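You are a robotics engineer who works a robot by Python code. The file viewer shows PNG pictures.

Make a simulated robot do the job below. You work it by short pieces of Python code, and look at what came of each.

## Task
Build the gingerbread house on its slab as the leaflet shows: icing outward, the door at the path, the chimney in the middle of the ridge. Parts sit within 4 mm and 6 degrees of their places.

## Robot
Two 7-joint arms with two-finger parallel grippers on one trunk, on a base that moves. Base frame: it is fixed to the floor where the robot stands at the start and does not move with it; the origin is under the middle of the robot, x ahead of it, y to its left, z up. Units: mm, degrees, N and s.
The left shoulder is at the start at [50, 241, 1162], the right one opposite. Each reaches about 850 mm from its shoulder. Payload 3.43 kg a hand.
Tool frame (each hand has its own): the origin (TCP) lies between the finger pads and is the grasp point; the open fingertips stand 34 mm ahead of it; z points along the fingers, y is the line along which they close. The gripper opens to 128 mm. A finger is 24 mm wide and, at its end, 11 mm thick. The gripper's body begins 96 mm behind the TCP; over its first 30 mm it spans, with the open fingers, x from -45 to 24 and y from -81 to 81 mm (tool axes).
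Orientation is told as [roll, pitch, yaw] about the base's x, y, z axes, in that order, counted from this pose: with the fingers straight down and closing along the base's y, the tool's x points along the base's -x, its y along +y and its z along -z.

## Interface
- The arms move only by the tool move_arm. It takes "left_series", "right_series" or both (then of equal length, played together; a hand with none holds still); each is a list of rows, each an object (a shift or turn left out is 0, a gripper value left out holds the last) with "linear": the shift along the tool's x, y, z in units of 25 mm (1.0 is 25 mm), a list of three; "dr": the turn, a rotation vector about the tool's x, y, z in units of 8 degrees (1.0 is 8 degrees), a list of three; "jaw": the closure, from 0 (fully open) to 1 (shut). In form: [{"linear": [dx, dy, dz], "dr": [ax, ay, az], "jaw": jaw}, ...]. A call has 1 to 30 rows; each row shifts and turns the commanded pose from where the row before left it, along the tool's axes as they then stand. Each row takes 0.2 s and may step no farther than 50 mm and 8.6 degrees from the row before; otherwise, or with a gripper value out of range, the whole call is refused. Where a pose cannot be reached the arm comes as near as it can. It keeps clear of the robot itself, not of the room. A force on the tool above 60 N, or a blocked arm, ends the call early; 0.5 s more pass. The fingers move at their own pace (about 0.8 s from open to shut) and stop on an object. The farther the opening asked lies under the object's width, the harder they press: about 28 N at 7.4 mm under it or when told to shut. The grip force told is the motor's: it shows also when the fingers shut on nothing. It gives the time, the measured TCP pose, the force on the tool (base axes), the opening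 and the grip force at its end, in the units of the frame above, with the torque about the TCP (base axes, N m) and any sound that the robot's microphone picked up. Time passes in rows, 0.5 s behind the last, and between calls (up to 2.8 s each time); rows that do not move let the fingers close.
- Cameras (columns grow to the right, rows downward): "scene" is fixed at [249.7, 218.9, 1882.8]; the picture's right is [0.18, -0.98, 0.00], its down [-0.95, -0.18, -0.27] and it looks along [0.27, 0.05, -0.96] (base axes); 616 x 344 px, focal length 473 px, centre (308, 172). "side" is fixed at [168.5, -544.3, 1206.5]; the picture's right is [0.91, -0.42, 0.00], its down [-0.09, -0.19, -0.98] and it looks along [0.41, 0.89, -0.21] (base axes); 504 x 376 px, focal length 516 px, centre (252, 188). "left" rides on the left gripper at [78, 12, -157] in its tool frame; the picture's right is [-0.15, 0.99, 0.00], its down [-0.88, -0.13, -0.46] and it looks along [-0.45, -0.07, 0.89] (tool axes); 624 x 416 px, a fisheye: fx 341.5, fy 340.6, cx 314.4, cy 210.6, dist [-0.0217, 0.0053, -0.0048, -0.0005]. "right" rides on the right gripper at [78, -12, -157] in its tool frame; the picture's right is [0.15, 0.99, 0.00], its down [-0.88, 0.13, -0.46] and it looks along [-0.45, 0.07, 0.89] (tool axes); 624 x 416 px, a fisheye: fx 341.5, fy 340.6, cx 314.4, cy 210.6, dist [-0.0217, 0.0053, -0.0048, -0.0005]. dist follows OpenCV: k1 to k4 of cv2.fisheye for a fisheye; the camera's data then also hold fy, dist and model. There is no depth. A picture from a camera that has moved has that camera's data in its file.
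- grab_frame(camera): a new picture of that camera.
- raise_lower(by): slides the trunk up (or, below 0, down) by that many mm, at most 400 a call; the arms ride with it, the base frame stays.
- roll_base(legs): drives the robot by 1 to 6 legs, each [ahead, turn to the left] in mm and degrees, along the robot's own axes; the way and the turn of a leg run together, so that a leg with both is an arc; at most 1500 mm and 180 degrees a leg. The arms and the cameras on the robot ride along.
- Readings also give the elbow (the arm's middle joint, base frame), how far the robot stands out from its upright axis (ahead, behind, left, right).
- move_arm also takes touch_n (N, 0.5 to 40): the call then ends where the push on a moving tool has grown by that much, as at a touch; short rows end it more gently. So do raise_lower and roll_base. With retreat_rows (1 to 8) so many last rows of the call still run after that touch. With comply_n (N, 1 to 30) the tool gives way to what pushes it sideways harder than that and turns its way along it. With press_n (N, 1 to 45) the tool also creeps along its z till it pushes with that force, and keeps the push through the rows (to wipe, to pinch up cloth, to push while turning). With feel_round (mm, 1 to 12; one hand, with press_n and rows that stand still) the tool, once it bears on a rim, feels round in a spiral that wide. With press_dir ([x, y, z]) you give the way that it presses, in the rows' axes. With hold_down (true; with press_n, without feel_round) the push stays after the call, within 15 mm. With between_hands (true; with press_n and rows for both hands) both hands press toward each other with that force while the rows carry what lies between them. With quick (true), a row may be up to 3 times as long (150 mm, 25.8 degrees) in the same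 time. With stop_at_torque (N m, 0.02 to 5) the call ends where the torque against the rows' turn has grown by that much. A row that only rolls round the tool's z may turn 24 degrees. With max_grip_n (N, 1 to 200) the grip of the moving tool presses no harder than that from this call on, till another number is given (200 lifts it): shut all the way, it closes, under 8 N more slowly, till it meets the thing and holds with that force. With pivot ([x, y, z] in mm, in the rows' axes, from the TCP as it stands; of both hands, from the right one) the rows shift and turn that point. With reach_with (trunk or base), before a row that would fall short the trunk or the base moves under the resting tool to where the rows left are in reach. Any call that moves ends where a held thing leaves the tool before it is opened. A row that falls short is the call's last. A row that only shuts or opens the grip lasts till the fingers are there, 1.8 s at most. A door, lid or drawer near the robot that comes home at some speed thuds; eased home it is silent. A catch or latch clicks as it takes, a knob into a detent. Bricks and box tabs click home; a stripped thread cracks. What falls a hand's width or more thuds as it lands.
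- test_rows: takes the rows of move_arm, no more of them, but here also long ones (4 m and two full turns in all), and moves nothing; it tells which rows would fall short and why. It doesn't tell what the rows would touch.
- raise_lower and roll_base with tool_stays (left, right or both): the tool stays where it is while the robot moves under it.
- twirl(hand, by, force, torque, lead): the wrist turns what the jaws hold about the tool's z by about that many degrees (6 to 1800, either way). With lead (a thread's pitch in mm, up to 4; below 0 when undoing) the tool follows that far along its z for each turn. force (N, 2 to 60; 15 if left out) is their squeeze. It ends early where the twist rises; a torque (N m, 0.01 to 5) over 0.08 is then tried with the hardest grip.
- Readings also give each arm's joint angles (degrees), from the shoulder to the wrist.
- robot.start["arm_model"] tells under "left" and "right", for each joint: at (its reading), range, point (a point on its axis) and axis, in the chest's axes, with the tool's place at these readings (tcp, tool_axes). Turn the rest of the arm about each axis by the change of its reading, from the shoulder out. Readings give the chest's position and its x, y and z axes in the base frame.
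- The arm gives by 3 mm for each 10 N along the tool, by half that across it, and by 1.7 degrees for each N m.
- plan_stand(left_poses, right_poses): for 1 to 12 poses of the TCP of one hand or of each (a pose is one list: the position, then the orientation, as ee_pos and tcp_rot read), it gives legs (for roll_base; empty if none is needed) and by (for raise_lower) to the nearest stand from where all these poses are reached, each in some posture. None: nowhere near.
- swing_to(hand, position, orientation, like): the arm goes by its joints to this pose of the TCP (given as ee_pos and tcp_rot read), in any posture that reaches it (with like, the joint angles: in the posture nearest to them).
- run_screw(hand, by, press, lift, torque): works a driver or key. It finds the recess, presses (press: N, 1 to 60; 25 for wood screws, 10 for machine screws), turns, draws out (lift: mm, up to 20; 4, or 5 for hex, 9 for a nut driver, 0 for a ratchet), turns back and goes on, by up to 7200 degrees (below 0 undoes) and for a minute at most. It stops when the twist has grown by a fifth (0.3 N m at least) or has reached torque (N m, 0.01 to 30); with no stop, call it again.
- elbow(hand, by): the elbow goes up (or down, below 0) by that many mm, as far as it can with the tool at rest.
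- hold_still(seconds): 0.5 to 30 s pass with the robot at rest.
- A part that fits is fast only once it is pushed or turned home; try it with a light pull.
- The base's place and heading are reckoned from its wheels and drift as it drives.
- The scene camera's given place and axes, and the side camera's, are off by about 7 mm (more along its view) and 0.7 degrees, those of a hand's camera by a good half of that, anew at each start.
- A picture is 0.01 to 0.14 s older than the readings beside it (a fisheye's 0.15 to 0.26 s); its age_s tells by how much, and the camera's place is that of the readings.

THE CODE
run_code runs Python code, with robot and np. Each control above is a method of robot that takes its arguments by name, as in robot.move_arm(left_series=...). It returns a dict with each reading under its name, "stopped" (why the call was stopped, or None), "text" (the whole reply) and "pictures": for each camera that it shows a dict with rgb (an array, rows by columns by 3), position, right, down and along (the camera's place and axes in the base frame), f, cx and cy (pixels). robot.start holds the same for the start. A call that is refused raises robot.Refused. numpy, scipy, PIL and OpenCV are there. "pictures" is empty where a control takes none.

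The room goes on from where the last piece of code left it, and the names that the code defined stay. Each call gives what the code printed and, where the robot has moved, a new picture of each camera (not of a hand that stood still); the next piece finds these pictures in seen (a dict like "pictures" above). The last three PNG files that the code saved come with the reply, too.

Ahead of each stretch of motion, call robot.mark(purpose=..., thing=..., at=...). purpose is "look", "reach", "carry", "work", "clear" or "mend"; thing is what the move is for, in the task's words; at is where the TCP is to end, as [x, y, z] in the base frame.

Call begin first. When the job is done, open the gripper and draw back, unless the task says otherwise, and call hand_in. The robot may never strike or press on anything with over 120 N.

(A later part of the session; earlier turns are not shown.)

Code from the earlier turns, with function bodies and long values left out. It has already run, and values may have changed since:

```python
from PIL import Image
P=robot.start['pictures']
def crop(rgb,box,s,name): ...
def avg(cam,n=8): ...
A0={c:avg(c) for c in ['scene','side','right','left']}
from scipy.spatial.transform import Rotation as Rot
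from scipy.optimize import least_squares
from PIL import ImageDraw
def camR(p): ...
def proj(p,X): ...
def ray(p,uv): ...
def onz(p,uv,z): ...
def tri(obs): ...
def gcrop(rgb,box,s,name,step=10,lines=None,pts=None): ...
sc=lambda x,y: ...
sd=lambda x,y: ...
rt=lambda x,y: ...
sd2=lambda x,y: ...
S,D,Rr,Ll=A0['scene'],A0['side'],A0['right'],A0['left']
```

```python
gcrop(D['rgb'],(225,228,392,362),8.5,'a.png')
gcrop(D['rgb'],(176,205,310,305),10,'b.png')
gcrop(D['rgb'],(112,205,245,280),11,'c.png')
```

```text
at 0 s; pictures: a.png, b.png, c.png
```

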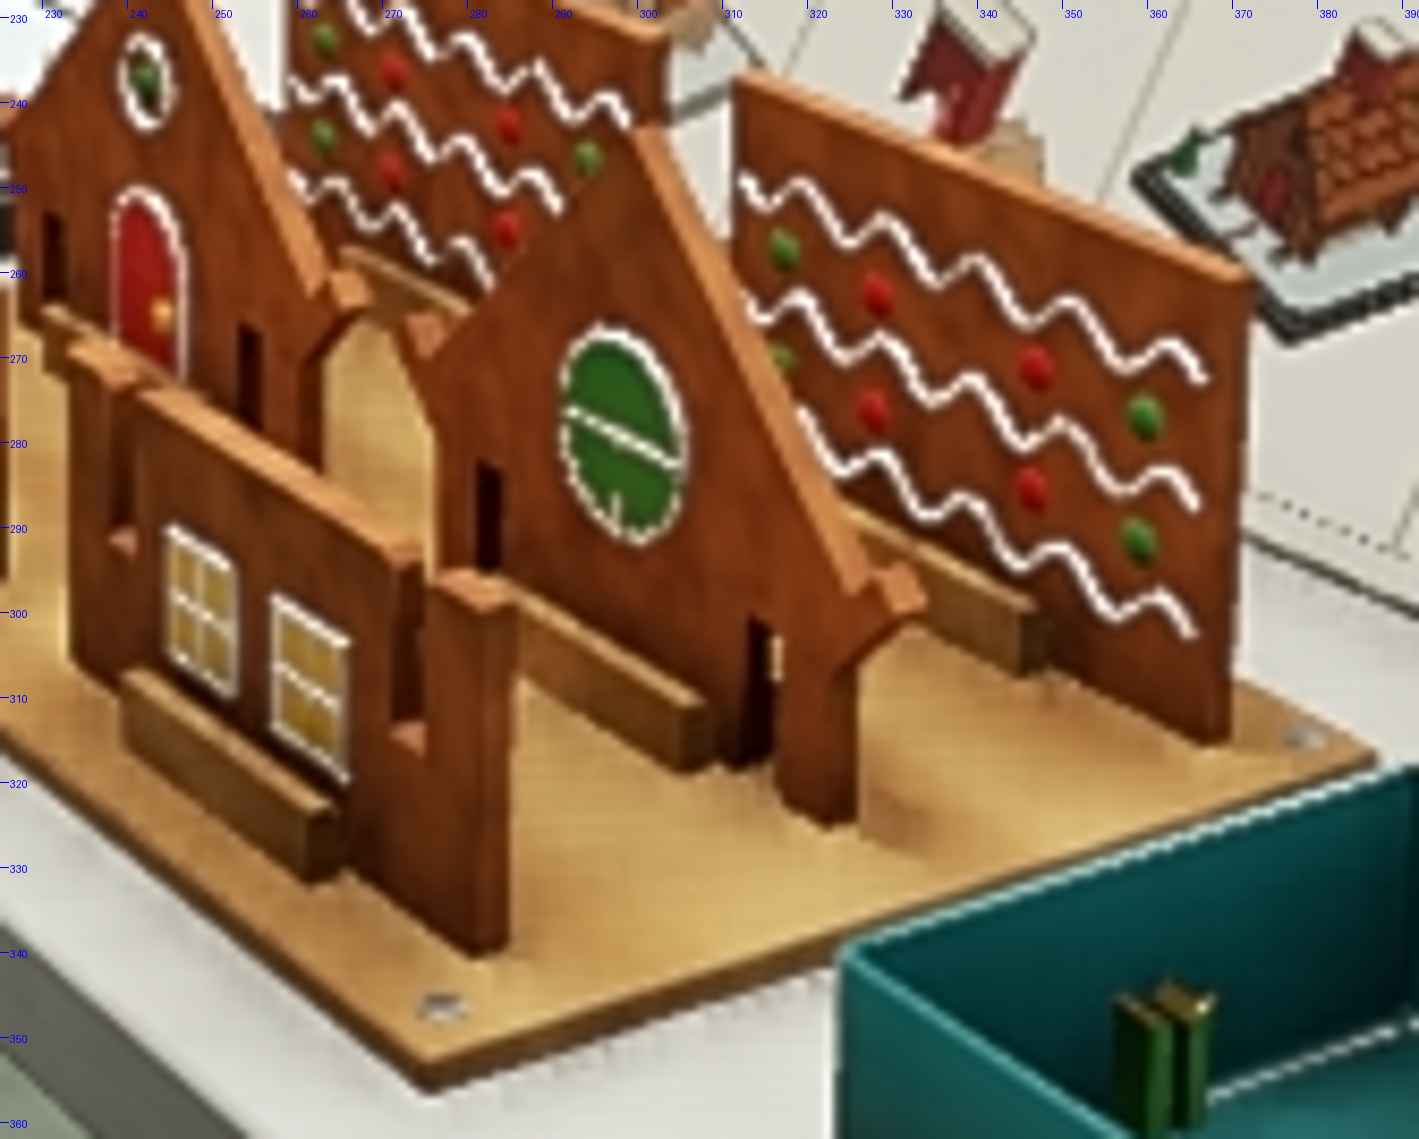

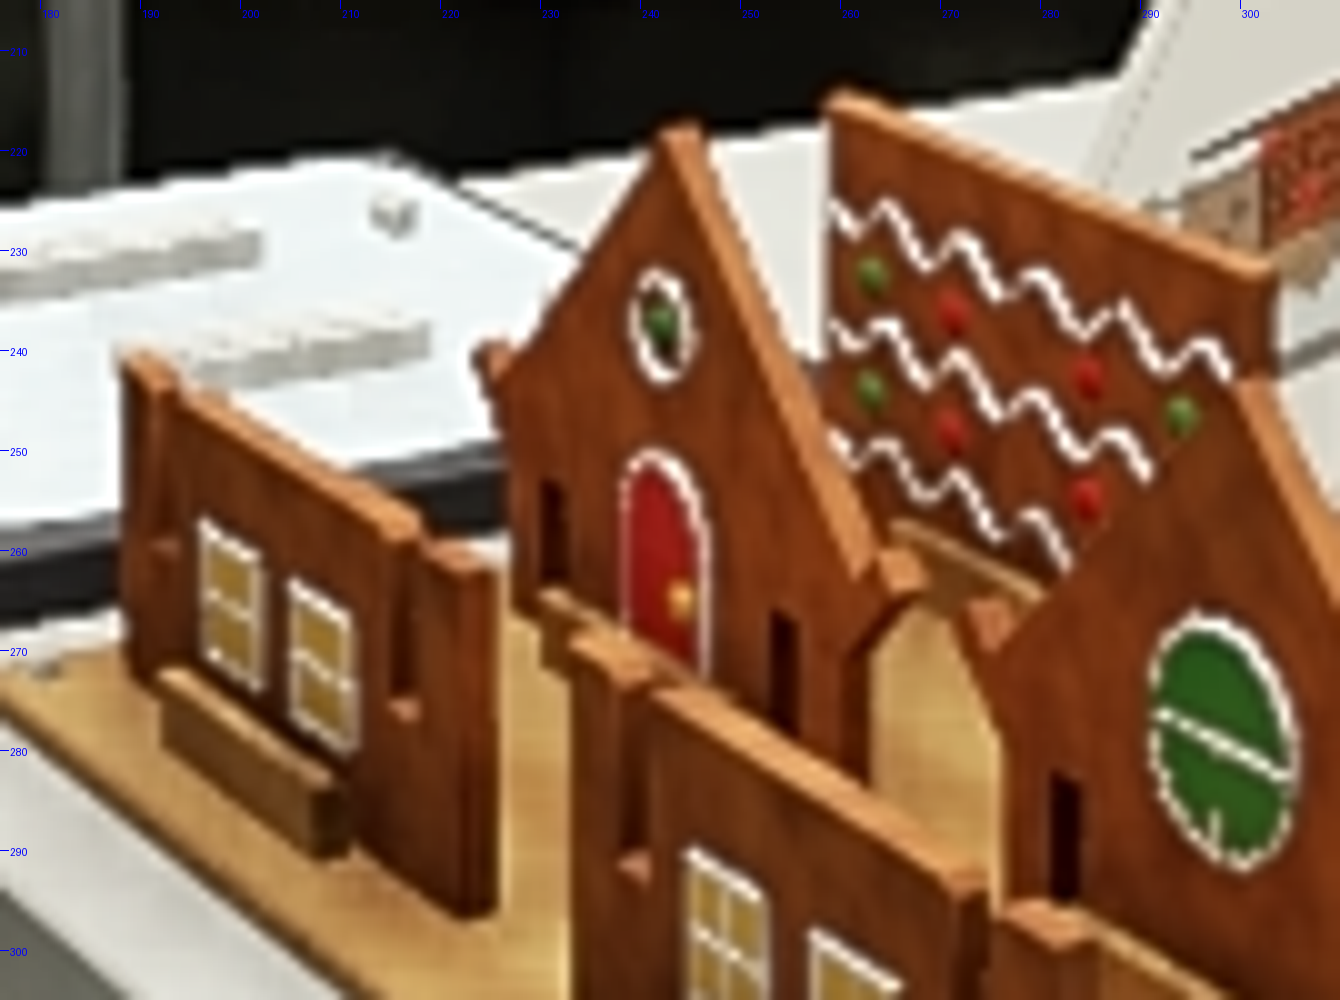

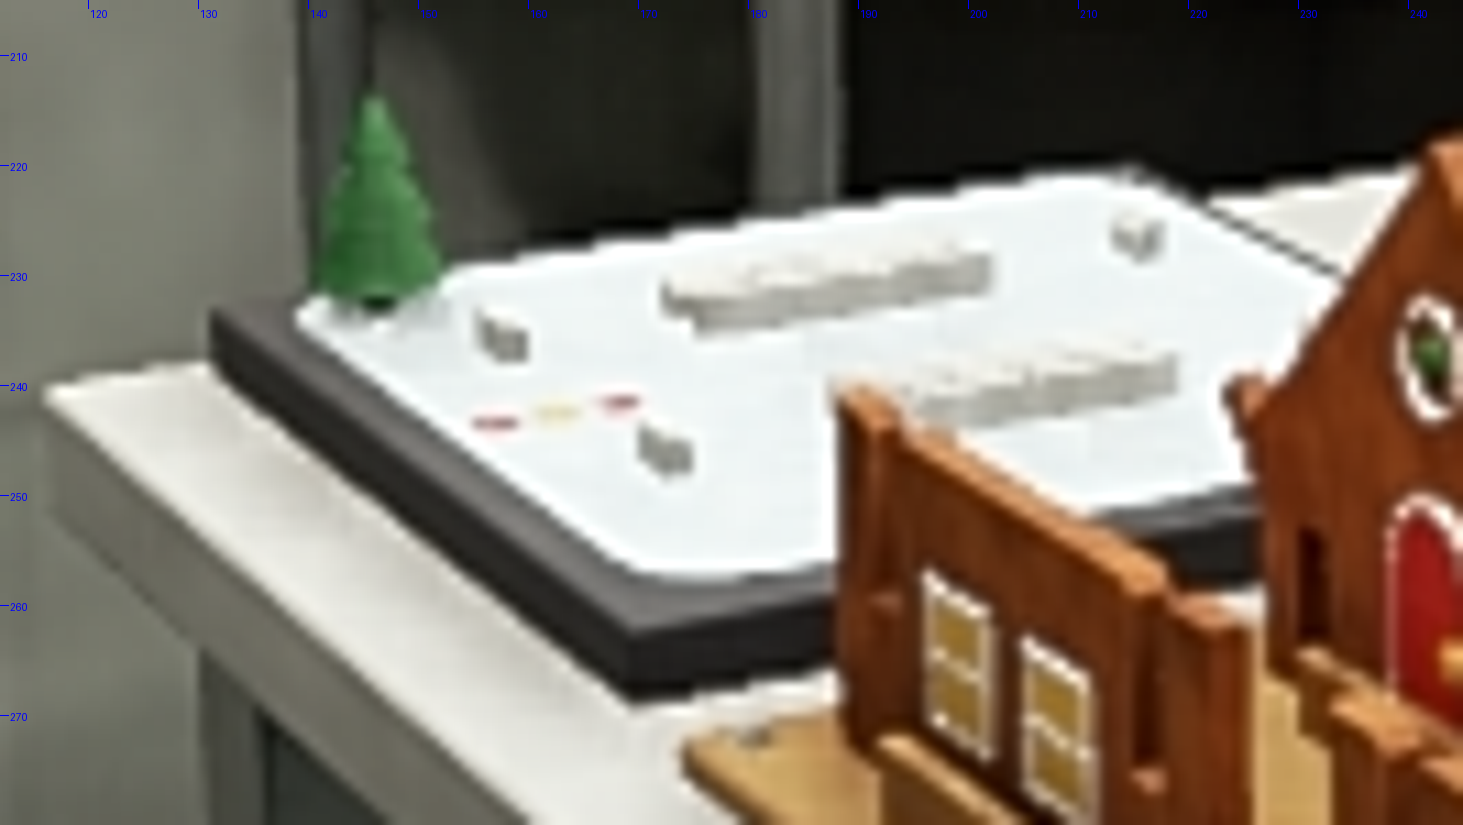

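```python
gcrop(Rr['rgb'],(232,188,402,322),8,'a.png')
gcrop(Rr['rgb'],(460,180,590,305),9,'b.png')
gcrop(Ll['rgb'],(165,200,485,305),5,'c.png')
```

```text
at 0 s; pictures: a.png, b.png, c.png
```

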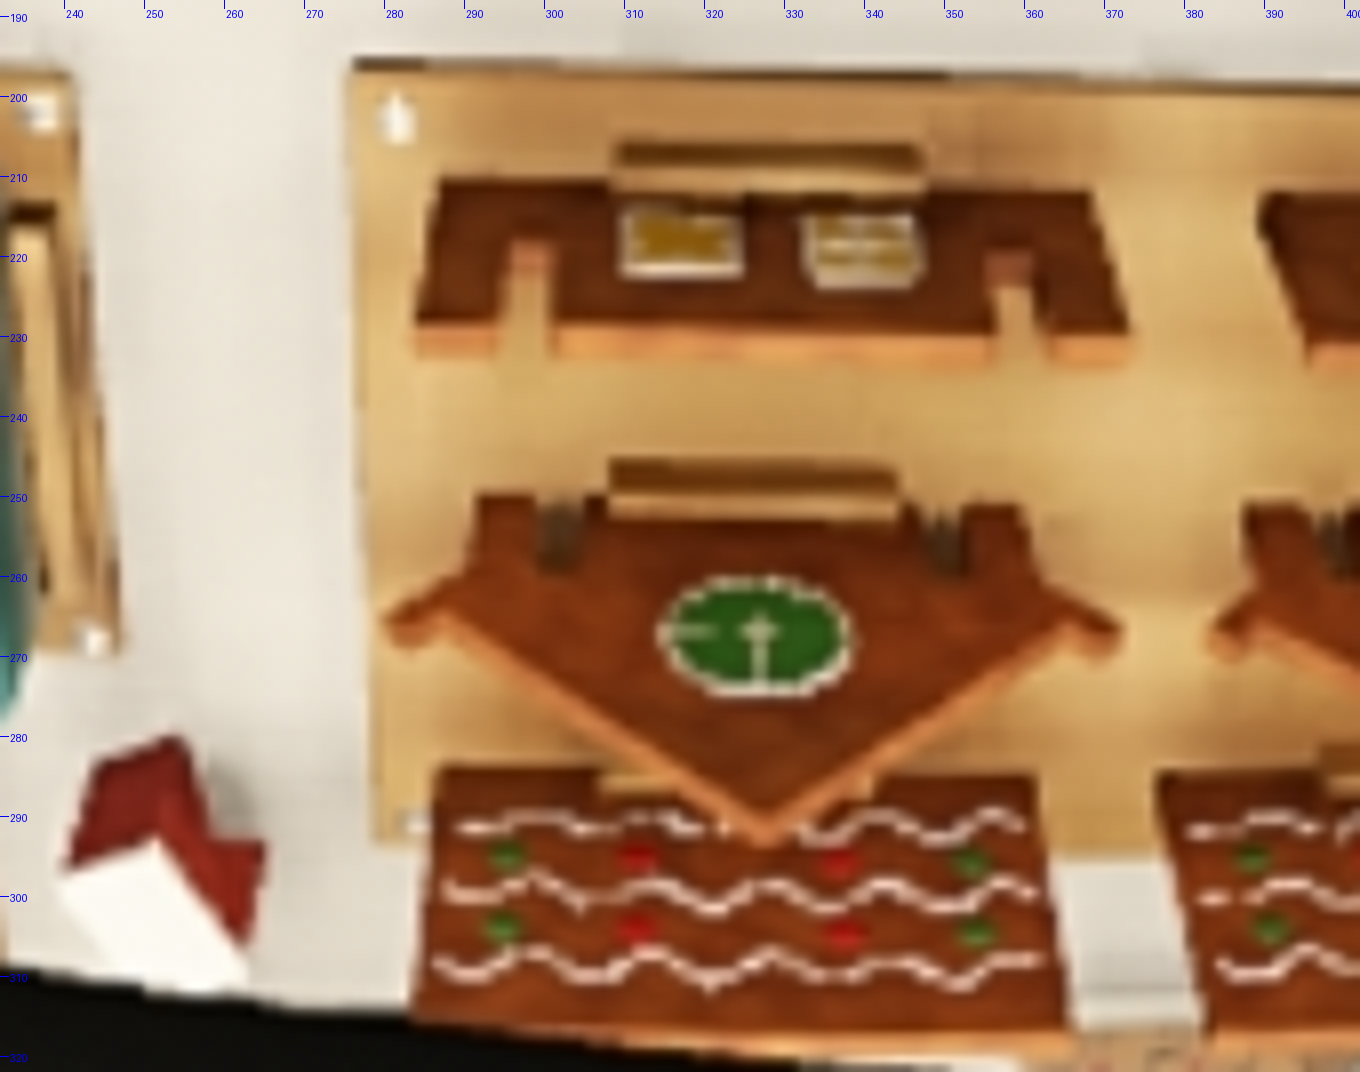

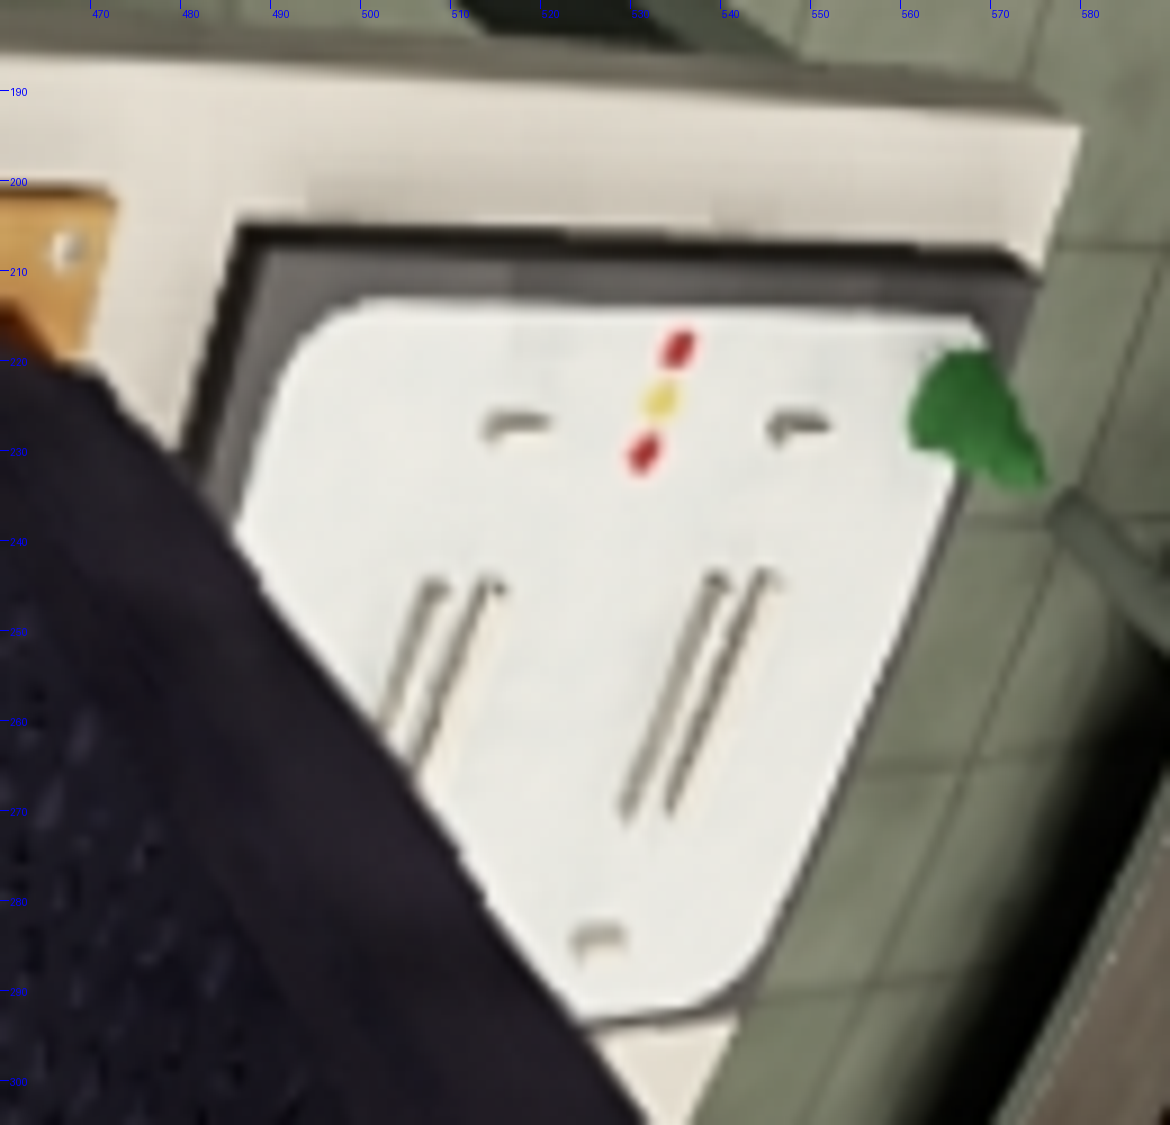

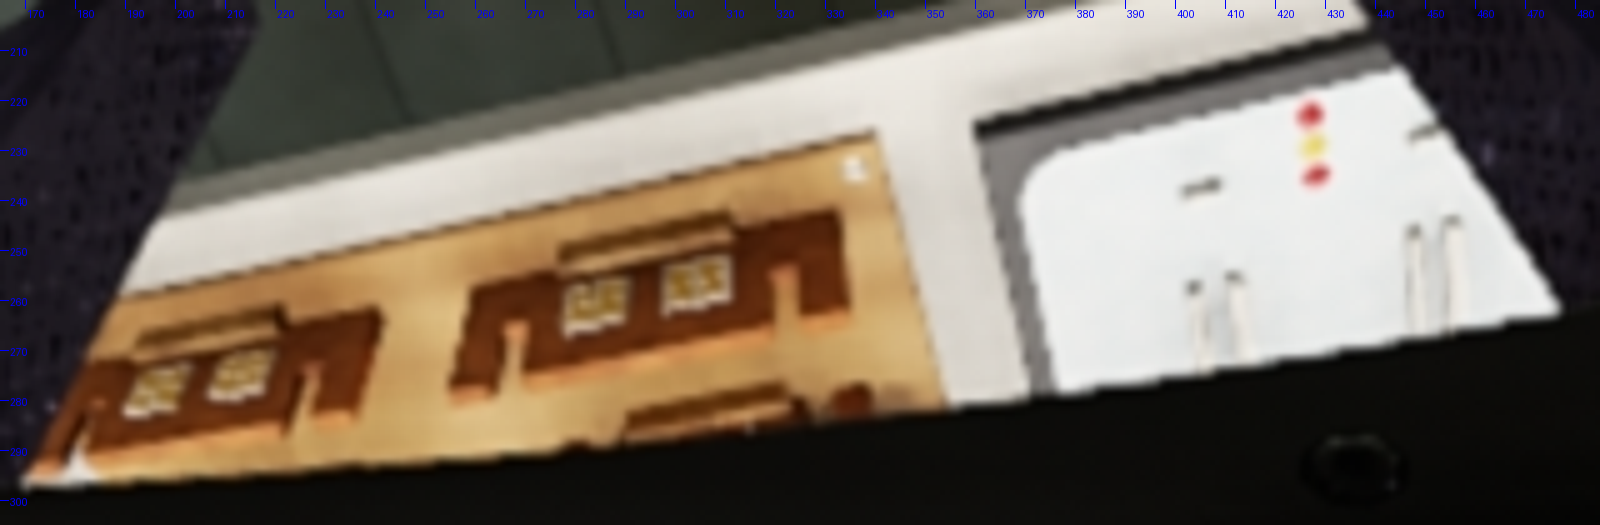

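```python
class NS(dict):
    __getattr__=dict.__getitem__
PR={} # name:(init,sigma)
def par(**k):
    for n,v in k.items(): PR[n]=v if isinstance(v,tuple) else (v,30.)
par(ra=(7.1,3),zr=865,t=(6.5,1.5),wL=65,wH=58,ws=44,wsw=(4.7,2),wsh=30,gH=106,gB=58,gs=40,gsw=(4.7,2),gsh=30,gna=60,gnh=52,gea=70,geh=52,guh=42,rL=66,rW=84)
for n,(x,y) in dict(wR=(469,82),wLf=(449,245),gBk=(546,91),gD=(525,254),rR=(618,97),rLf=(598,262)).items():
    par(**{n+'_x':x,n+'_y':y,n+'_l':(0,0.5),n+'_a':(0,0.3)})
par(sx=510,sy=475,sa=(7.1,3),zs=876,sh=110,sv=110,ice=(1,1),ry=40,rg=7.5,rl=31,rh=(8,2),st=68,sth=(6,2),d0=-90,d1=-78,d2=-66,zt=860)
for c in ['scene','side','left','right']:
    k=1 if c in('scene','side') else .55
    for i in range(3): par(**{f'{c}_t{i}':(0,k*(4 if i<2 else 7)),f'{c}_r{i}':(0,k*0.45)})
def Rz(a): return Rot.from_euler('z',a,degrees=True).as_matrix()
def PP(q,n,a,s,h):
    return np.array([q[n+'_x'],q[n+'_y'],q.zr])+Rz_(q.ra+q[n+'_a'])@np.array([s*q.t/2+h*np.radians(q[n+'_l']),a,h])
def Rz_(a):
    a=np.radians(a);c,s=np.cos(a),np.sin(a);return np.array([[c,-s,0],[s,c,0],[0,0,1]])
def SL(q,u,v,h): return np.array([q.sx,q.sy,q.zs])+Rz_(q.sa)@np.array([u,v,h])
def FP(q,n): return np.array([q[n+'_0'],q[n+'_1'],q[n+'_2']])
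def free(n,X): par(**{f'{n}_{i}':float(X[i]) for i in range(3)})
free('sNR',(463,7,865));free('sNL',(425,315,865));free('sFR',(650,30,865));free('tc',(358,580,860))
VW={'S':('scene',S),'D':('side',D),'R0':('right',Rr),'L0':('left',Ll)}
def corr(q,cam,p):
    R=camR(p); R2=R@Rot.from_rotvec(np.radians([q[f'{cam}_r{i}'] for i in range(3)])).as_matrix()
    o=dict(p); o['position']=p['position']+R@np.array([q[f'{cam}_t{i}'] for i in range(3)]); o['right'],o['down'],o['along']=R2.T
    return o
OB=[]
def ob(view,box,s,L,sig=0.5):
    for e,x,y in L: OB.append((view,e,compile(e,'e','eval'),np.array([box[0]+x/s,box[1]+y/s]),sig))
ob('D',(225,228),8.5,[("P('wR',-wL,-1,0)",478,960),("P('wR',-wL,1,0)",510,950),("P('wR',-wL,-1,wH)",481,612),("P('wR',-wL,1,wH)",517,603),("P('wR',wL,-1,wH)",68,345),("P('wR',wL,-1,0)",70,660),
("P('wR',-ws+wsw,-1,wsh)",391,740),("P('wR',-ws-wsw,-1,wsh)",424,758),("P('wR',ws+wsw,-1,wsh)",108,541),("P('wR',ws-wsw,-1,wsh)",135,555),
("P('gBk',0,-1,gH)",634,128),("P('gBk',0,1,gH)",666,124),("P('gBk',-gna,-1,gnh)",848,597),("P('gBk',-gea,-1,geh)",897,614),("P('gBk',-gea,1,geh)",928,603),("P('gBk',-gB,-1,guh)",826,675),("P('gBk',-gB,1,guh)",859,665),("P('gBk',-gB,-1,0)",826,830),("P('gBk',-gB,1,0)",858,823),
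("P('gBk',-gs+gsw,-1,gsh)",750,615),("P('gBk',-gs-gsw,-1,gsh)",783,633),("P('gBk',gs+gsw,-1,gsh)",476,458),("P('gBk',gs-gsw,-1,gsh)",502,470),("P('gBk',gea,-1,geh)",394,335),("P('gBk',gna,-1,gnh)",428,362),
("P('rR',rL,-1,rW)",732,78),("P('rR',-rL,-1,rW)",1226,283),("P('rR',-rL,1,rW)",1255,275),("P('rR',-rL,-1,0)",1203,748),("P('rR',-rL,1,0)",1231,741),("F('sNR')",441,1007),("F('sFR')",1303,737)])
ob('D',(176,205),10,[("P('wLf',wL,-1,wH)",122,357),("P('wLf',-wL,-1,wH)",466,572),("P('wLf',-wL,1,wH)",498,565),("P('wLf',-wL,-1,0)",466,920),("P('wLf',-wL,1,0)",498,912),("P('wLf',wL,-1,0)",127,672),("P('wLf',-ws+wsw,-1,wsh)",388,708),("P('wLf',-ws-wsw,-1,wsh)",417,722),
("P('gD',0,-1,gH)",664,130),("P('gD',0,1,gH)",698,123),("P('gD',-gna,-1,gnh)",852,580),("P('gD',-gea,-1,geh)",897,592),("P('gD',-gea,1,geh)",927,583),("P('gD',gB,-1,0)",510,607),("P('gD',gea,-1,geh)",472,360),
("P('rLf',rL,-1,rW)",826,98),("P('rLf',-rL,-1,rW)",1248,280),("P('rLf',-rL,1,rW)",1277,270),("F('sNL')",42,670)])
ob('S',(272,122),12,[("P('rLf',rL,1,rW)",181,86),("P('rLf',rL,-1,rW)",181,118),("P('rLf',-rL,1,rW)",947,133),("P('rLf',-rL,-1,rW)",945,168),("P('rLf',rL,-1,0)",197,277),("P('rLf',-rL,-1,0)",910,324),
("P('gD',0,1,gH)",537,480),("P('gD',0,-1,gH)",537,515),("P('gD',gB,-1,0)",218,658),("P('gD',-gB,-1,0)",838,698),("P('gD',gea,0,geh)",122,574),("P('gD',-gea,0,geh)",943,630),
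("P('wLf',wL,1,wH)",135,950),("P('wLf',wL,-1,wH)",133,983),("P('wLf',-wL,1,wH)",885,998),("P('wLf',-wL,-1,wH)",882,1032),("P('wLf',wL,-1,0)",145,1052),("P('wLf',-wL,-1,0)",858,1097),("P('wLf',ws,0,wH)",252,973),("P('wLf',-ws,0,wH)",765,1007),("F('sNL')",102,1114)])
ob('S',(352,122),12,[("P('rR',rL,1,rW)",147,145),("P('rR',rL,-1,rW)",145,180),("P('rR',-rL,1,rW)",924,193),("P('rR',-rL,-1,rW)",923,228),("P('rR',rL,-1,0)",97,331),("P('rR',-rL,-1,0)",812,377),
("P('gBk',0,1,gH)",547,540),("P('gBk',0,-1,gH)",547,578),("P('gBk',gB,-1,0)",140,716),("P('gBk',-gB,-1,0)",765,756),("P('gBk',gea,0,geh)",74,633),("P('gBk',-gea,0,geh)",900,684),
("P('wR',wL,1,wH)",118,1011),("P('wR',wL,-1,wH)",116,1045),("P('wR',-wL,1,wH)",870,1060),("P('wR',-wL,-1,wH)",868,1094),("P('wR',wL,-1,0)",85,1110),("P('wR',-wL,-1,0)",800,1155),("P('wR',ws,0,wH)",228,1036),("P('wR',-ws,0,wH)",750,1069),("F('sNR')",838,1222)])
ob('R0',(232,188),8,[("P('wR',-wL,-1,0)",441,180),("P('wR',wL,-1,0)",1090,192),("P('wR',-wL,-1,wH)",416,324),("P('wR',-wL,1,wH)",416,357),("P('wR',wL,-1,wH)",1130,334),("P('wR',wL,1,wH)",1133,364),("P('wR',-ws,0,wH)",524,342),("P('wR',ws,0,wH)",1021,349),
("P('gBk',-gB,-1,0)",477,495),("P('gBk',gB,-1,0)",1022,506),("P('gBk',0,-1,gH)",765,815),("P('gBk',0,1,gH)",765,848),("P('gBk',-gea,-1,geh)",385,622),("P('gBk',gea,-1,geh)",1122,630),("P('gBk',-gna,-1,gnh)",445,612),("P('gBk',gna,-1,gnh)",1066,622),
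("P('rR',-rL,-1,0)",437,766),("P('rR',rL,-1,0)",1036,775),("P('rR',rL,-1,rW)",1072,1032),("P('rLf',-rL,-1,0)",1156,772),("P('rLf',-rL,-1,rW)",1205,1032),("P('wLf',-wL,-1,0)",1262,193),("P('wLf',-wL,-1,wH)",1308,343),("P('gD',-gB,-1,0)",1243,506),("F('sNR')",395,118)])
ob('L0',(165,200),5,[("P('wLf',-wL,-1,0)",472,286),("P('wLf',wL,-1,0)",838,208),("P('wLf',-wL,-1,wH)",449,390),("P('wLf',wL,-1,wH)",851,311),("P('wR',wL,-1,0)",378,305),("P('wR',wL,-1,wH)",352,410),("F('sNL')",854,169),
("B(d0,0,.5)",1310,114),("B(d1,0,.5)",1314,146),("B(d2,0,.5)",1316,175),("B(-sh,-sv,-ice)",978,138)])
ob('S',(158,115),11,[("B(sh,sv,-ice)",194,57),("B(sh,-sv,-ice)",1234,117),("B(-sh,-sv,-ice)",1140,1095),("B(-sh,sv,-ice)",43,1020),("B(d2,0,.5)",610,850),("B(d1,0,.5)",604,911),("B(d0,0,.5)",596,967),
("B(-rl,ry+rg,rh)",396,675),("B(rl,ry+rg,rh)",430,378),("B(-rl,ry-rg,rh)",466,675),("B(rl,ry-rg,rh)",505,383),("B(-rl,-ry+rg,rh)",789,697),("B(rl,-ry+rg,rh)",822,402),("B(-rl,-ry-rg,rh)",861,707),("B(rl,-ry-rg,rh)",896,408),
("B(st,ry,sth)",494,218),("B(st,-ry,sth)",879,240),("B(-st,ry,sth)",400,865),("B(-st,-ry,sth)",805,891)])
ob('D',(112,205),11,[("B(-sh,sv,-ice)",209,313),("B(-sh,-sv,-ice)",632,632),("B(-sh,-sv,zt-zs)",632,705),("B(d0,0,.5)",495,423),("B(d1,0,.5)",557,412),("B(d2,0,.5)",620,402),("F('tc')",44,390)])
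ob('R0',(460,180),9,[("B(d0,0,.5)",678,349),("B(d1,0,.5)",661,401),("B(d2,0,.5)",644,454),("B(-sh,-sv,-ice)",268,248),("B(-sh,sv,-ice)",1043,280),("F('tc')",1082,127),("F('sNL')",68,250)])
EXTRA={}
def env(q):
    e=dict(q); e.update(P=lambda *a:PP(q,*a),B=lambda *a:SL(q,*a),F=lambda n:FP(q,n),np=np)
    for k,f in EXTRA.items(): e[k]=(lambda f:lambda *a:f(q,*a))(f)
    return e
def vcam(q,v):
    o=corr(q,*VW[v])
    if v+'_e0' in q:
        o['position']=o['position']+np.array([q[f'{v}_e{i}'] for i in range(3)])
        R=Rot.from_rotvec(np.radians([q[f'{v}_e{i}'] for i in range(3,6)])).as_matrix()@camR(o); o['right'],o['down'],o['along']=R.T
    return o
Q=NS()
def solve(show=None,worst=6):
    global Q,SG
    names=list(PR); x0=np.array([Q.get(n,PR[n][0]) for n in names],float); mu=np.array([PR[n][0] for n in names]); sg=np.array([PR[n][1] for n in names])
    by={v:[o for o in OB if o[0]==v] for v in VW}; by={v:l for v,l in by.items() if l}
    def res(x):
        q=NS(zip(names,x)); e=env(q); r=[]
        for v,l in by.items():
            r.append(((proj(vcam(q,v),[eval(o[2],e) for o in l])-np.array([o[3] for o in l]))/np.array([o[4] for o in l])[:,None]).ravel())
        return np.r_[np.concatenate(r),(x-mu)/sg]
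    s=least_squares(res,x0,loss='soft_l1',f_scale=2.,max_nfev=25)
    Q=NS(zip(names,s.x)); SG=dict(zip(names,np.sqrt(np.diag(np.linalg.inv(s.jac.T@s.jac)))))
    al=[o for l in by.values() for o in l]; r=s.fun[:2*len(al)].reshape(-1,2)*np.array([o[4] for o in al])[:,None]
    print('rms',{v:round(float(np.sqrt(np.mean([r[i]**2 for i,o in enumerate(al) if o[0]==v]))),2) for v in by})
    for i in np.argsort(-np.hypot(*r.T))[:worst]: print('  ',al[i][0],al[i][1],r[i])
    print('; '.join(f'{n}={Q[n]:.2f}±{SG[n]:.2f}' for n in names if show is None or any(n.startswith(k) for k in show)))
solve()
```

```text
rms {'S': 0.21, 'D': 0.22, 'R0': 0.32, 'L0': 0.28}
   R0 P('wLf',-wL,-1,wH) [ 1.09 -0.21]
   R0 P('gBk',-gea,-1,geh) [-0.08 -0.97]
   R0 P('gBk',0,-1,gH) [-0.06  0.86]
   S B(sh,sv,-ice) [ 0.27 -0.78]
   R0 P('rLf',-rL,-1,rW) [ 0.8  -0.05]
   L0 P('wR',wL,-1,0) [0.7  0.04]
ra=6.72±0.24; zr=866.11±3.69; t=6.35±0.24; wL=65.04±0.45; wH=58.62±0.60; ws=45.03±0.43; wsw=4.46±0.49; wsh=28.03±0.51; gH=105.46±0.87; gB=58.10±0.50; gs=40.95±0.62; gsw=4.26±0.53; gsh=29.85±0.53; gna=61.85±0.61; gnh=42.75±0.58; gea=73.81±0.58; geh=44.48±0.52; guh=27.59±0.65; rL=68.14±0.51; rW=85.10±0.75; wR_x=468.12±2.56; wR_y=79.40±2.00; wR_l=-0.11±0.33; wR_a=0.18±0.20; wLf_x=448.81±2.58; wLf_y=242.82±2.14; wLf_l=0.17±0.35; wLf_a=-0.09±0.21; gBk_x=542.95±2.91; gBk_y=88.21±2.07; gBk_l=0.07±0.30; gBk_a=0.00±0.21; gD_x=523.61±2.93; gD_y=251.70±2.24; gD_l=-0.02±0.33; gD_a=-0.04±0.23; rR_x=617.52±3.32; rR_y=96.92±2.18; rR_l=-0.13±0.34; rR_a=0.03±0.22; rLf_x=598.07±3.32; rLf_y=260.30±2.33; rLf_l=0.15±0.39; rLf_a=-0.09±0.23; sx=507.68±3.17; sy=475.45±3.19; sa=6.55±0.22; zs=874.38±3.79; sh=104.91±0.88; sv=110.04±0.88; ice=2.57±0.67; ry=40.29±0.44; rg=7.47±0.43; rl=31.42±0.49; rh=8.87±1.35; st=69.21±0.77; sth=5.59±1.45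; d0=-86.90±0.92; d1=-74.64±0.88; d2=-62.24±0.83; zt=858.48±3.90; scene_t0=2.96±3.05; scene_r0=0.01±0.19; scene_t1=1.20±3.16; scene_r1=-0.18±0.17; scene_t2=-11.90±4.51; scene_r2=0.01±0.17; side_t0=3.38±2.89; side_r0=0.07±0.13; side_t1=0.41±2.80; side_r1=-0.14±0.18; side_t2=3.97±4.68; side_r2=-0.31±0.15; left_t0=-0.39±1.93; left_r0=-0.22±0.22; left_t1=1.63±2.04; left_r1=0.08±0.20; left_t2=-1.34±2.65; left_r2=-0.14±0.17; right_t0=2.01±1.93; right_r0=0.21±0.18; right_t1=-2.14±1.95; right_r1=-0.38±0.16; right_t2=2.63±2.56; right_r2=0.19±0.15; sNR_0=461.47±2.59; sNR_1=4.69±2.23; sNR_2=865.60±3.71; sNL_0=424.63±2.64; sNL_1=313.66±2.43; sNL_2=865.90±3.79; sFR_0=646.23±17.50; sFR_1=31.61±21.24; sFR_2=862.50±12.92; tc_0=358.83±2.96; tc_1=585.49±5.26; tc_2=854.73±4.38
at 0 s; pictures: none, as the robot has not moved
```

```python
def outline(q,k):
    if k=='w': h=[(q.wL,0),(q.wL,q.wH),(q.ws+q.wsw,q.wH),(q.ws+q.wsw,q.wsh),(q.ws-q.wsw,q.wsh),(q.ws-q.wsw,q.wH)]
    if k=='g': h=[(q.gs-q.gsw,0),(q.gs-q.gsw,q.gsh),(q.gs+q.gsw,q.gsh),(q.gs+q.gsw,0),(q.gB,0),(q.gB,q.guh),(q.gea,q.geh),(q.gna+7,q.gnh+7),(q.gna,q.gnh),(0,q.gH)]
    if k=='r': h=[(q.rL,0),(q.rL,q.rW)]
    o=h+[(-a,z) for a,z in h[::-1]]; return o+o[:1]
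def dens(L,n=6):
    L=np.array(L,float); return np.concatenate([np.linspace(L[i],L[i+1],n) for i in range(len(L)-1)])
def slablines(q):
    L=[[SL(q,a*q.sh,b*q.sv,-q.ice) for a,b in[(1,1),(1,-1),(-1,-1),(-1,1),(1,1)]]]; w=q.get('rw',2.5)
    for v in(-1,1):
        for g in(-1,1): L.append([SL(q,a*q.rl,v*q.ry+g*q.rg+b*w,q.rh) for a,b in[(1,1),(1,-1),(-1,-1),(-1,1),(1,1)]])
        for g in(-1,1): L.append([SL(q,g*q.st+a*q.get('stu',2),v*q.ry+b*q.get('stv',7),q.sth) for a,b in[(1,1),(1,-1),(-1,-1),(-1,1),(1,1)]])
    return L
def racklines(q,ns=('wR','wLf','gBk','gD','rR','rLf'),ss=(-1,)):
    return [[PP(q,n,a,s,h) for a,h in outline(q,n[0])] for n in ns for s in ss]
def over(v,box,s,name,L,step=10):
    p=vcam(Q,v); gcrop(p['rgb'],box,s,name,step,lines=[proj(p,dens(l)) for l in L])
over('D',(120,205,392,362),5.3,'a.png',racklines(Q)+slablines(Q))
R0=np.diag([-1.,1,-1])
def rpy2R(r): return Rot.from_euler('xyz',r,degrees=True).as_matrix()@R0
def R2rpy(R): return Rot.from_matrix(R@R0.T).as_euler('xyz',degrees=True)
def fingerlines(p,R,op):
    return [[p+R@np.array([x,s*op/2,z]) for x,z in[(12,-60),(12,34),(-12,34),(-12,-60)]] for s in(-1,1)]
st0=robot.start
FL=sum([fingerlines(np.array(st0[h+'_ee_pos']),rpy2R(st0[h+'_tcp_rot']),128) for h in('left','right')],[])
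over('D',(0,0,200,140),6,'b.png',FL)
over('L0',(0,0,624,416),2.2,'c.png',FL,50)
AM=st0['arm_model']
def fk(h,j):
    m=AM[h]; R=np.eye(3); t=np.zeros(3); pts=[]
    for i in range(7):
        a=np.array(m['axis'][i]); a=a/np.linalg.norm(a); p=np.array(m['point'][i]); pts.append(R@p+t)
        Ri=Rot.from_rotvec(a*np.radians(j[i]-m['at'][i])).as_matrix(); t=t+R@(p-Ri@p); R=R@Ri
    return R@np.array(m['tcp'])+t,R@np.array(m['tool_axes']).T,np.array(pts)
def ik(h,p,R,j0,chest=(0,0,1162)):
    lo,hi=np.array(AM[h]['range']).T; j0=np.clip(np.array(j0,float),lo+.01,hi-.01)
    def f(j):
        P_,R_,_=fk(h,j); return np.r_[P_+chest-p,300*Rot.from_matrix(R_@R.T).as_rotvec(),0.02*(j-j0)]
    s=least_squares(f,j0,bounds=(lo,hi)); return s.x,np.linalg.norm(s.fun[:6])
Sc,Dc,Rc=vcam(Q,'S'),vcam(Q,'D'),vcam(Q,'R0')
sd3=lambda x,y:np.array([280+x/6,115+y/6]); s3=lambda x,y:np.array([352+x/12,122+y/12]); r3=lambda x,y:np.array([232+x/8,188+y/8])
for o in [[(Sc,s3(1074,152)),(Dc,sd3(758,1098)),(Rc,r3(250,975))],[(Sc,s3(1205,95)),(Dc,sd3(878,1115))],[(Sc,s3(1313,283)),(Dc,sd3(835,1186)),(Rc,r3(58,885))],[(Sc,s3(1180,346)),(Dc,sd3(708,1163)),(Rc,r3(155,847))]]: print('chim',*tri(o))
print('leaflet BR',onz(Sc,(448,121),Q.zt),onz(Dc,sd3(1003,1255),Q.zt),'BL',onz(Sc,(270,117),Q.zt))
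print('leaf 4 corner',tri([(Sc,np.array([255+1008/6,50/6])),(Dc,sd3(1017,192))]))
print('leaf 1 corner',tri([(Sc,np.array([255+75/6,38/6])),(Dc,sd3(283,104))]))
```

```text
chim [662.12  -7.29 901.83] [array([ 0.2, -0.1]), array([-0.2,  0.2]), array([0.1, 0.1])]
chim [677.55 -29.66 903.74] [array([ 0.3, -0.3]), array([-0.6,  0.2])]
chim [644.07 -52.58 901.82] [array([-0.2,  0. ]), array([-0.6,  0.6]), array([-0.4,  0.6])]
chim [627.71 -30.36 901.41] [array([0.1, 0. ]), array([-0.3,  0.3]), array([-0. ,  0.3])]
leaflet BR [716.8  -27.85 858.48] [724.02 -27.91 858.48] BL [650.37 385.13 858.48]
leaf 4 corner (array([ 832.26,  100.82, 1098.11]), [array([-0.2,  0.2]), array([ 0.3, -0.2])])
leaf 1 corner (array([ 782.73,  398.47, 1097.05]), [array([-0.1,  0.1]), array([ 0.1, -0.1])])
at 0 s; pictures: a.png, b.png, c.png
```

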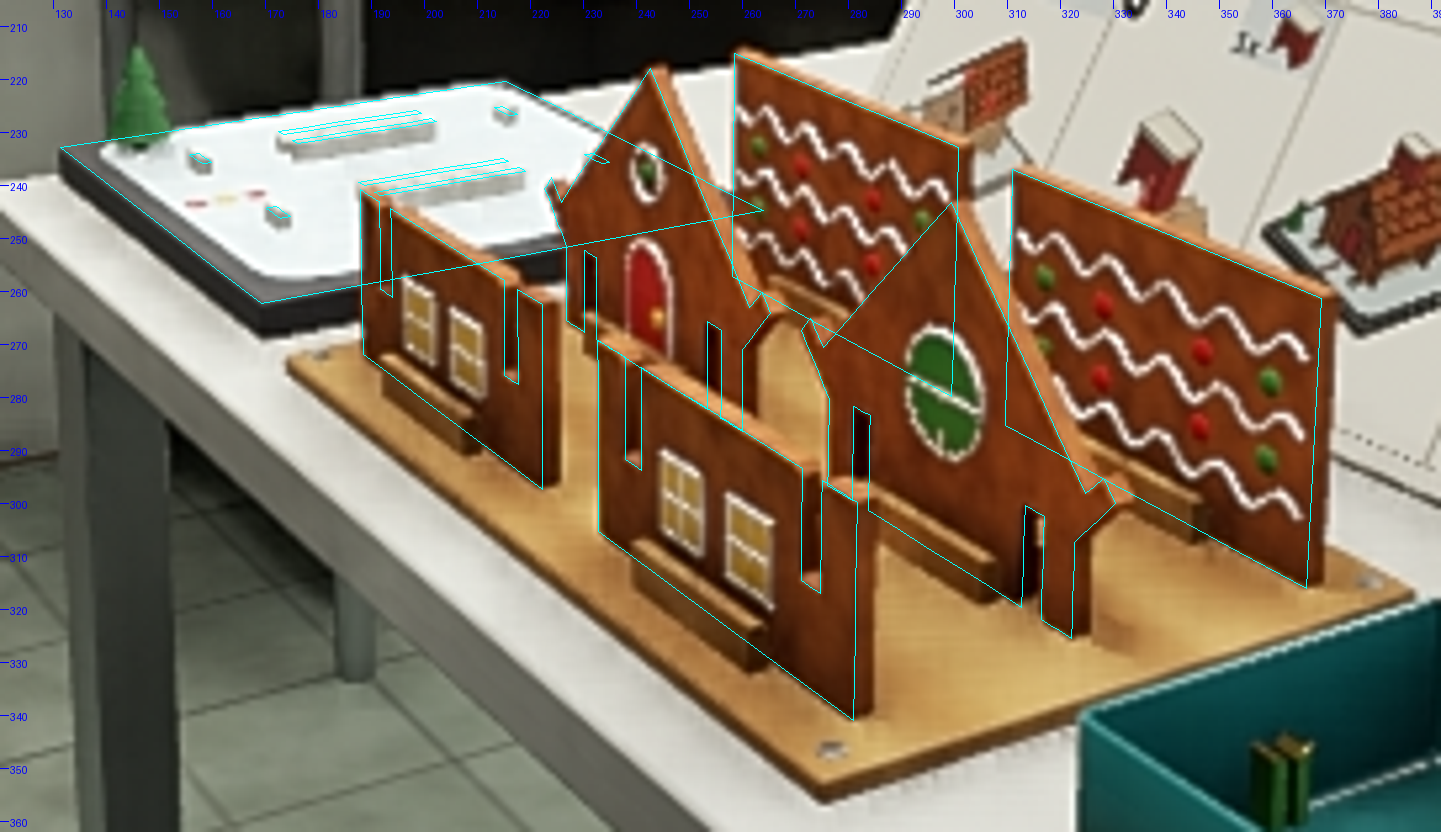

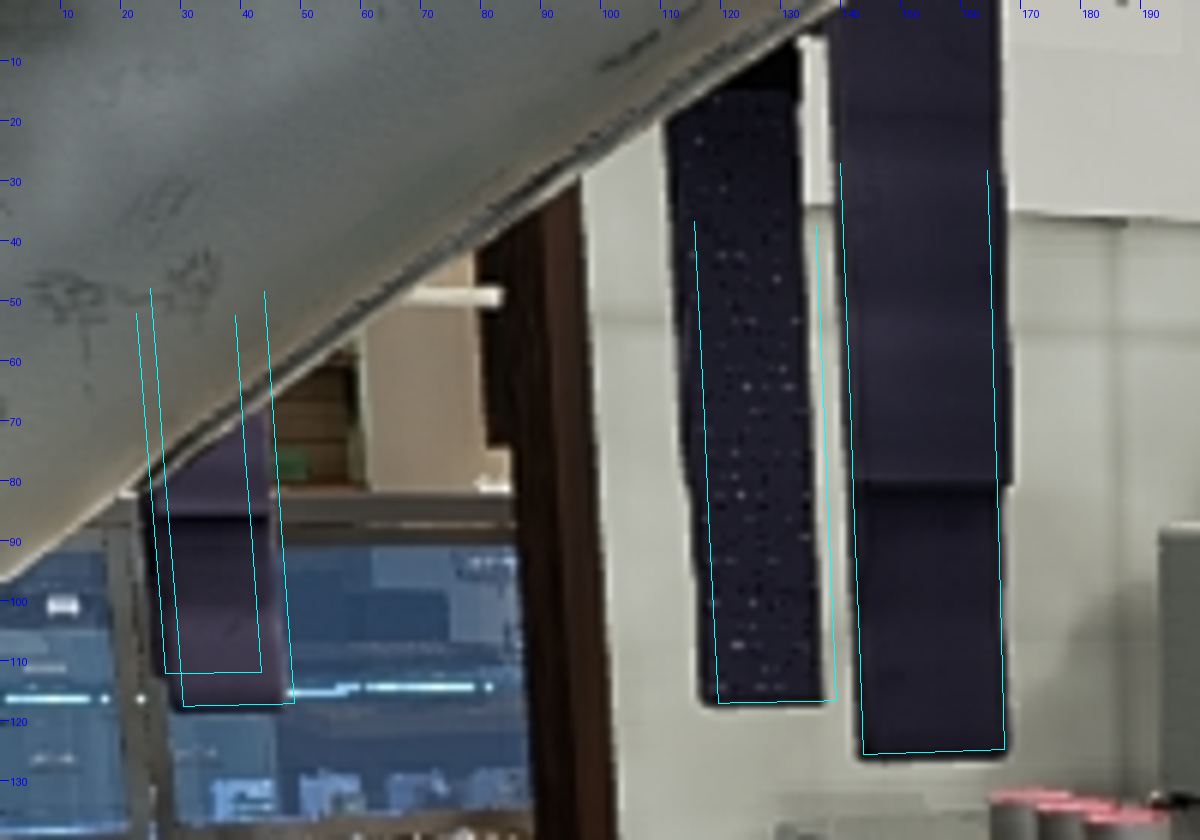

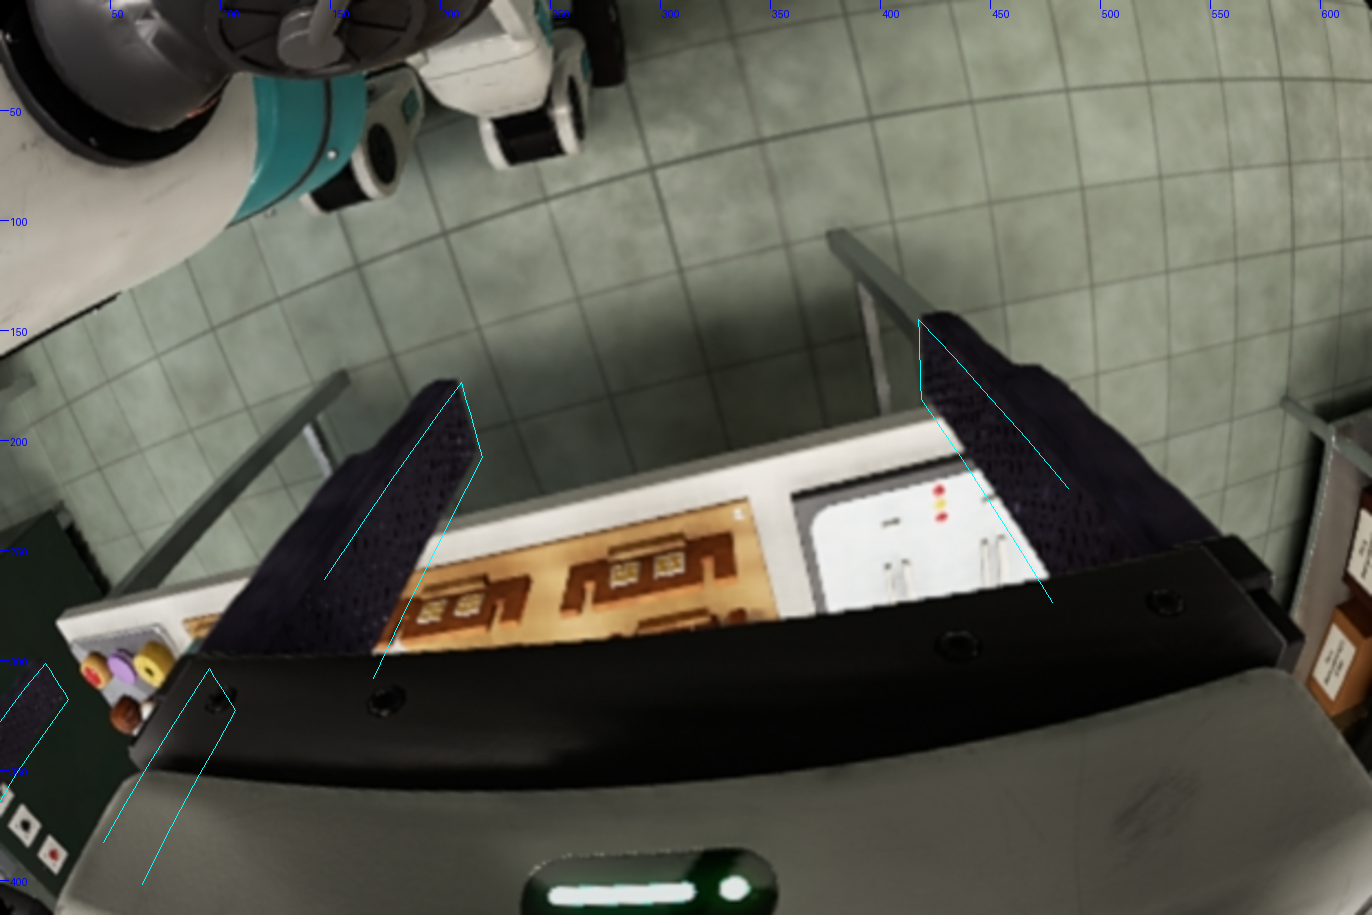

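```python
def Rt(yaw): return Rz_(yaw)@R0
def Rax(a,deg): a=np.array(a,float); return Rot.from_rotvec(a/np.linalg.norm(a)*np.radians(deg)).as_matrix()
A_=Q.ra; U=Rz_(A_)[:,0]; V=Rz_(A_)[:,1]; Z=np.array([0,0,1.])
Rr2=Rax(U,-45)@Rt(A_+90)
print('roof2 tool z',Rr2[:,2])
Rch=Rax([np.cos(np.radians(34)),np.sin(np.radians(34)),0],-30)@Rt(124)
seq=[('wL pick',PP(Q,'wLf',0,0,65),Rt(A_+90)),('right wall',SL(Q,0,-40,65),Rt(A_+180)),('wR pick',PP(Q,'wR',0,0,65),Rt(A_+270)),('left wall',SL(Q,0,40,65),Rt(A_+180)),
('gB pick',PP(Q,'gBk',0,0,105),Rt(A_+270)),('mid',PP(Q,'gD',0,0,240),Rt(A_+180)),('back',SL(Q,45,0,105),Rt(A_+90)),('gD pick',PP(Q,'gD',0,0,105),Rt(A_+90)),('front',SL(Q,-45,0,105),Rt(A_+90)),
('mid',PP(Q,'gD',0,0,200),Rt(A_+180)),('rR pick',PP(Q,'rR',0,0,90),Rt(A_+270)),('left slope',SL(Q,0,0,112),Rax(U,45)@Rt(A_+180)),
('rL pick',PP(Q,'rLf',83,0,70),Rr2),('right slope',SL(Q,-83,-14,96),Rax(U,-45)@Rz_(90)@Rr2),('chim',np.array([646,-20,910.]),Rch),('chim place',SL(Q,-10,0,150),Rz_(A_+180-124)@Rch)]
def sim(seq,j,p,R,chest=(0,0,1162)):
    for n,p2,R2 in seq:
        rv=Rot.from_matrix(R2@R.T).as_rotvec(); em=0
        for t in np.linspace(0,1,12)[1:]:
            j,e=ik('left',p+(p2-p)*t,Rot.from_rotvec(rv*t).as_matrix()@R,j,chest); em=max(em,e)
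        p,R=p2,R2; pts=fk('left',j)[2]+chest
        print(f'{n:12s}',j.round(0),'err %.1f %.1f'%(e,em),'elbow',pts[3].round(0),'wrist',pts[5].round(0),round(np.linalg.norm(pts[5]-pts[1])))
sim(seq,st0['left_joint angles'],np.array(st0['left_ee_pos']),R0)
print(robot.plan_stand(left_poses=[list(map(float,np.r_[p,R2rpy(R)])) for n,p,R in seq if n not in('mid','gD pick','front')]))
```

```text
roof2 tool z [ 0.08 -0.7  -0.71]
wL pick      [-46. 147.  30. 106. -58.  55. -40.] err 0.0 0.0 elbow [ 254.  402. 1332.] wrist [ 449.  243. 1167.] 399
right wall   [-48. 142.  12.  77. -40.  60.   8.] err 0.0 0.0 elbow [ 245.  429. 1314.] wrist [ 512.  436. 1175.] 502
wR pick      [-66. 147.  63. 106. -74.  66. 163.] err 55.8 55.8 elbow [ 300.  395. 1263.] wrist [ 436.  140. 1178.] 399
left wall    [-66. 119.  54.  67. -73.  81.   8.] err 0.0 30.3 elbow [ 206.  504. 1218.] wrist [ 503.  515. 1175.] 530
gB pick      [-66. 147.  66.  94. -71.  71. 152.] err 75.1 75.1 elbow [ 300.  395. 1265.] wrist [ 484.  162. 1214.] 444
mid          [-63. 142.  80.  76. -71. 102.  44.] err 0.0 63.7 elbow [ 281.  416. 1275.] wrist [ 523.  252. 1342.] 507
back         [-66. 131.  52.  55. -66.  84. -83.] err 0.0 0.0 elbow [ 253.  463. 1239.] wrist [ 552.  481. 1215.] 559
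gD pick      [-62. 143.  55.  85. -66.  76. -45.] err 0.0 0.0 elbow [ 281.  417. 1273.] wrist [ 523.  252. 1207.] 476
front        [-52. 114.  48.  85. -75.  85. -70.] err 0.0 0.0 elbow [ 167.  519. 1237.] wrist [ 463.  470. 1215.] 475
mid          [-49. 147.  49.  80. -54.  83.  39.] err 0.0 0.0 elbow [ 262.  397. 1327.] wrist [ 523.  252. 1302.] 494
rR pick      [-66. 147.  62.  87. -70.  65. 144.] err 112.2 112.2 elbow [ 300.  395. 1263.] wrist [ 515.  193. 1204.] 469
left slope   [-62. 140.  42.  83. -98.  95.  42.] err 0.0 101.7 elbow [ 275.  428. 1266.] wrist [ 527.  310. 1153.] 482
rL pick      [ -66.  147.    5.   53.   25.   74. -120.] err 19.5 19.5 elbow [ 296.  409. 1250.] wrist [ 548.  500. 1113.] 563
right slope  [-17. 133. -46. 112.  71.  48. -97.] err 0.0 7.1 elbow [ 122.  477. 1352.] wrist [ 247.  550. 1088.] 374
chim         [-66. 147.  53.  97. -71.  27.  -3.] err 135.0 135.0 elbow [ 300.  397. 1260.] wrist [ 481.  187. 1143.] 435
chim place   [-29.  99.  35. 105. -95.  67.  29.] err 0.0 94.0 elbow [  93.  546. 1206.] wrist [ 381.  460. 1229.] 402
{'stopped': None, 'text': 'legs: [[75.0, 0.0], [0.0, -15.0]]\nby: 0.0', 'legs': [[75.0, 0.0], [0.0, -15.0]], 'by': 0.0, 'pictures': {}}
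at 0 s; pictures: scene, side
```

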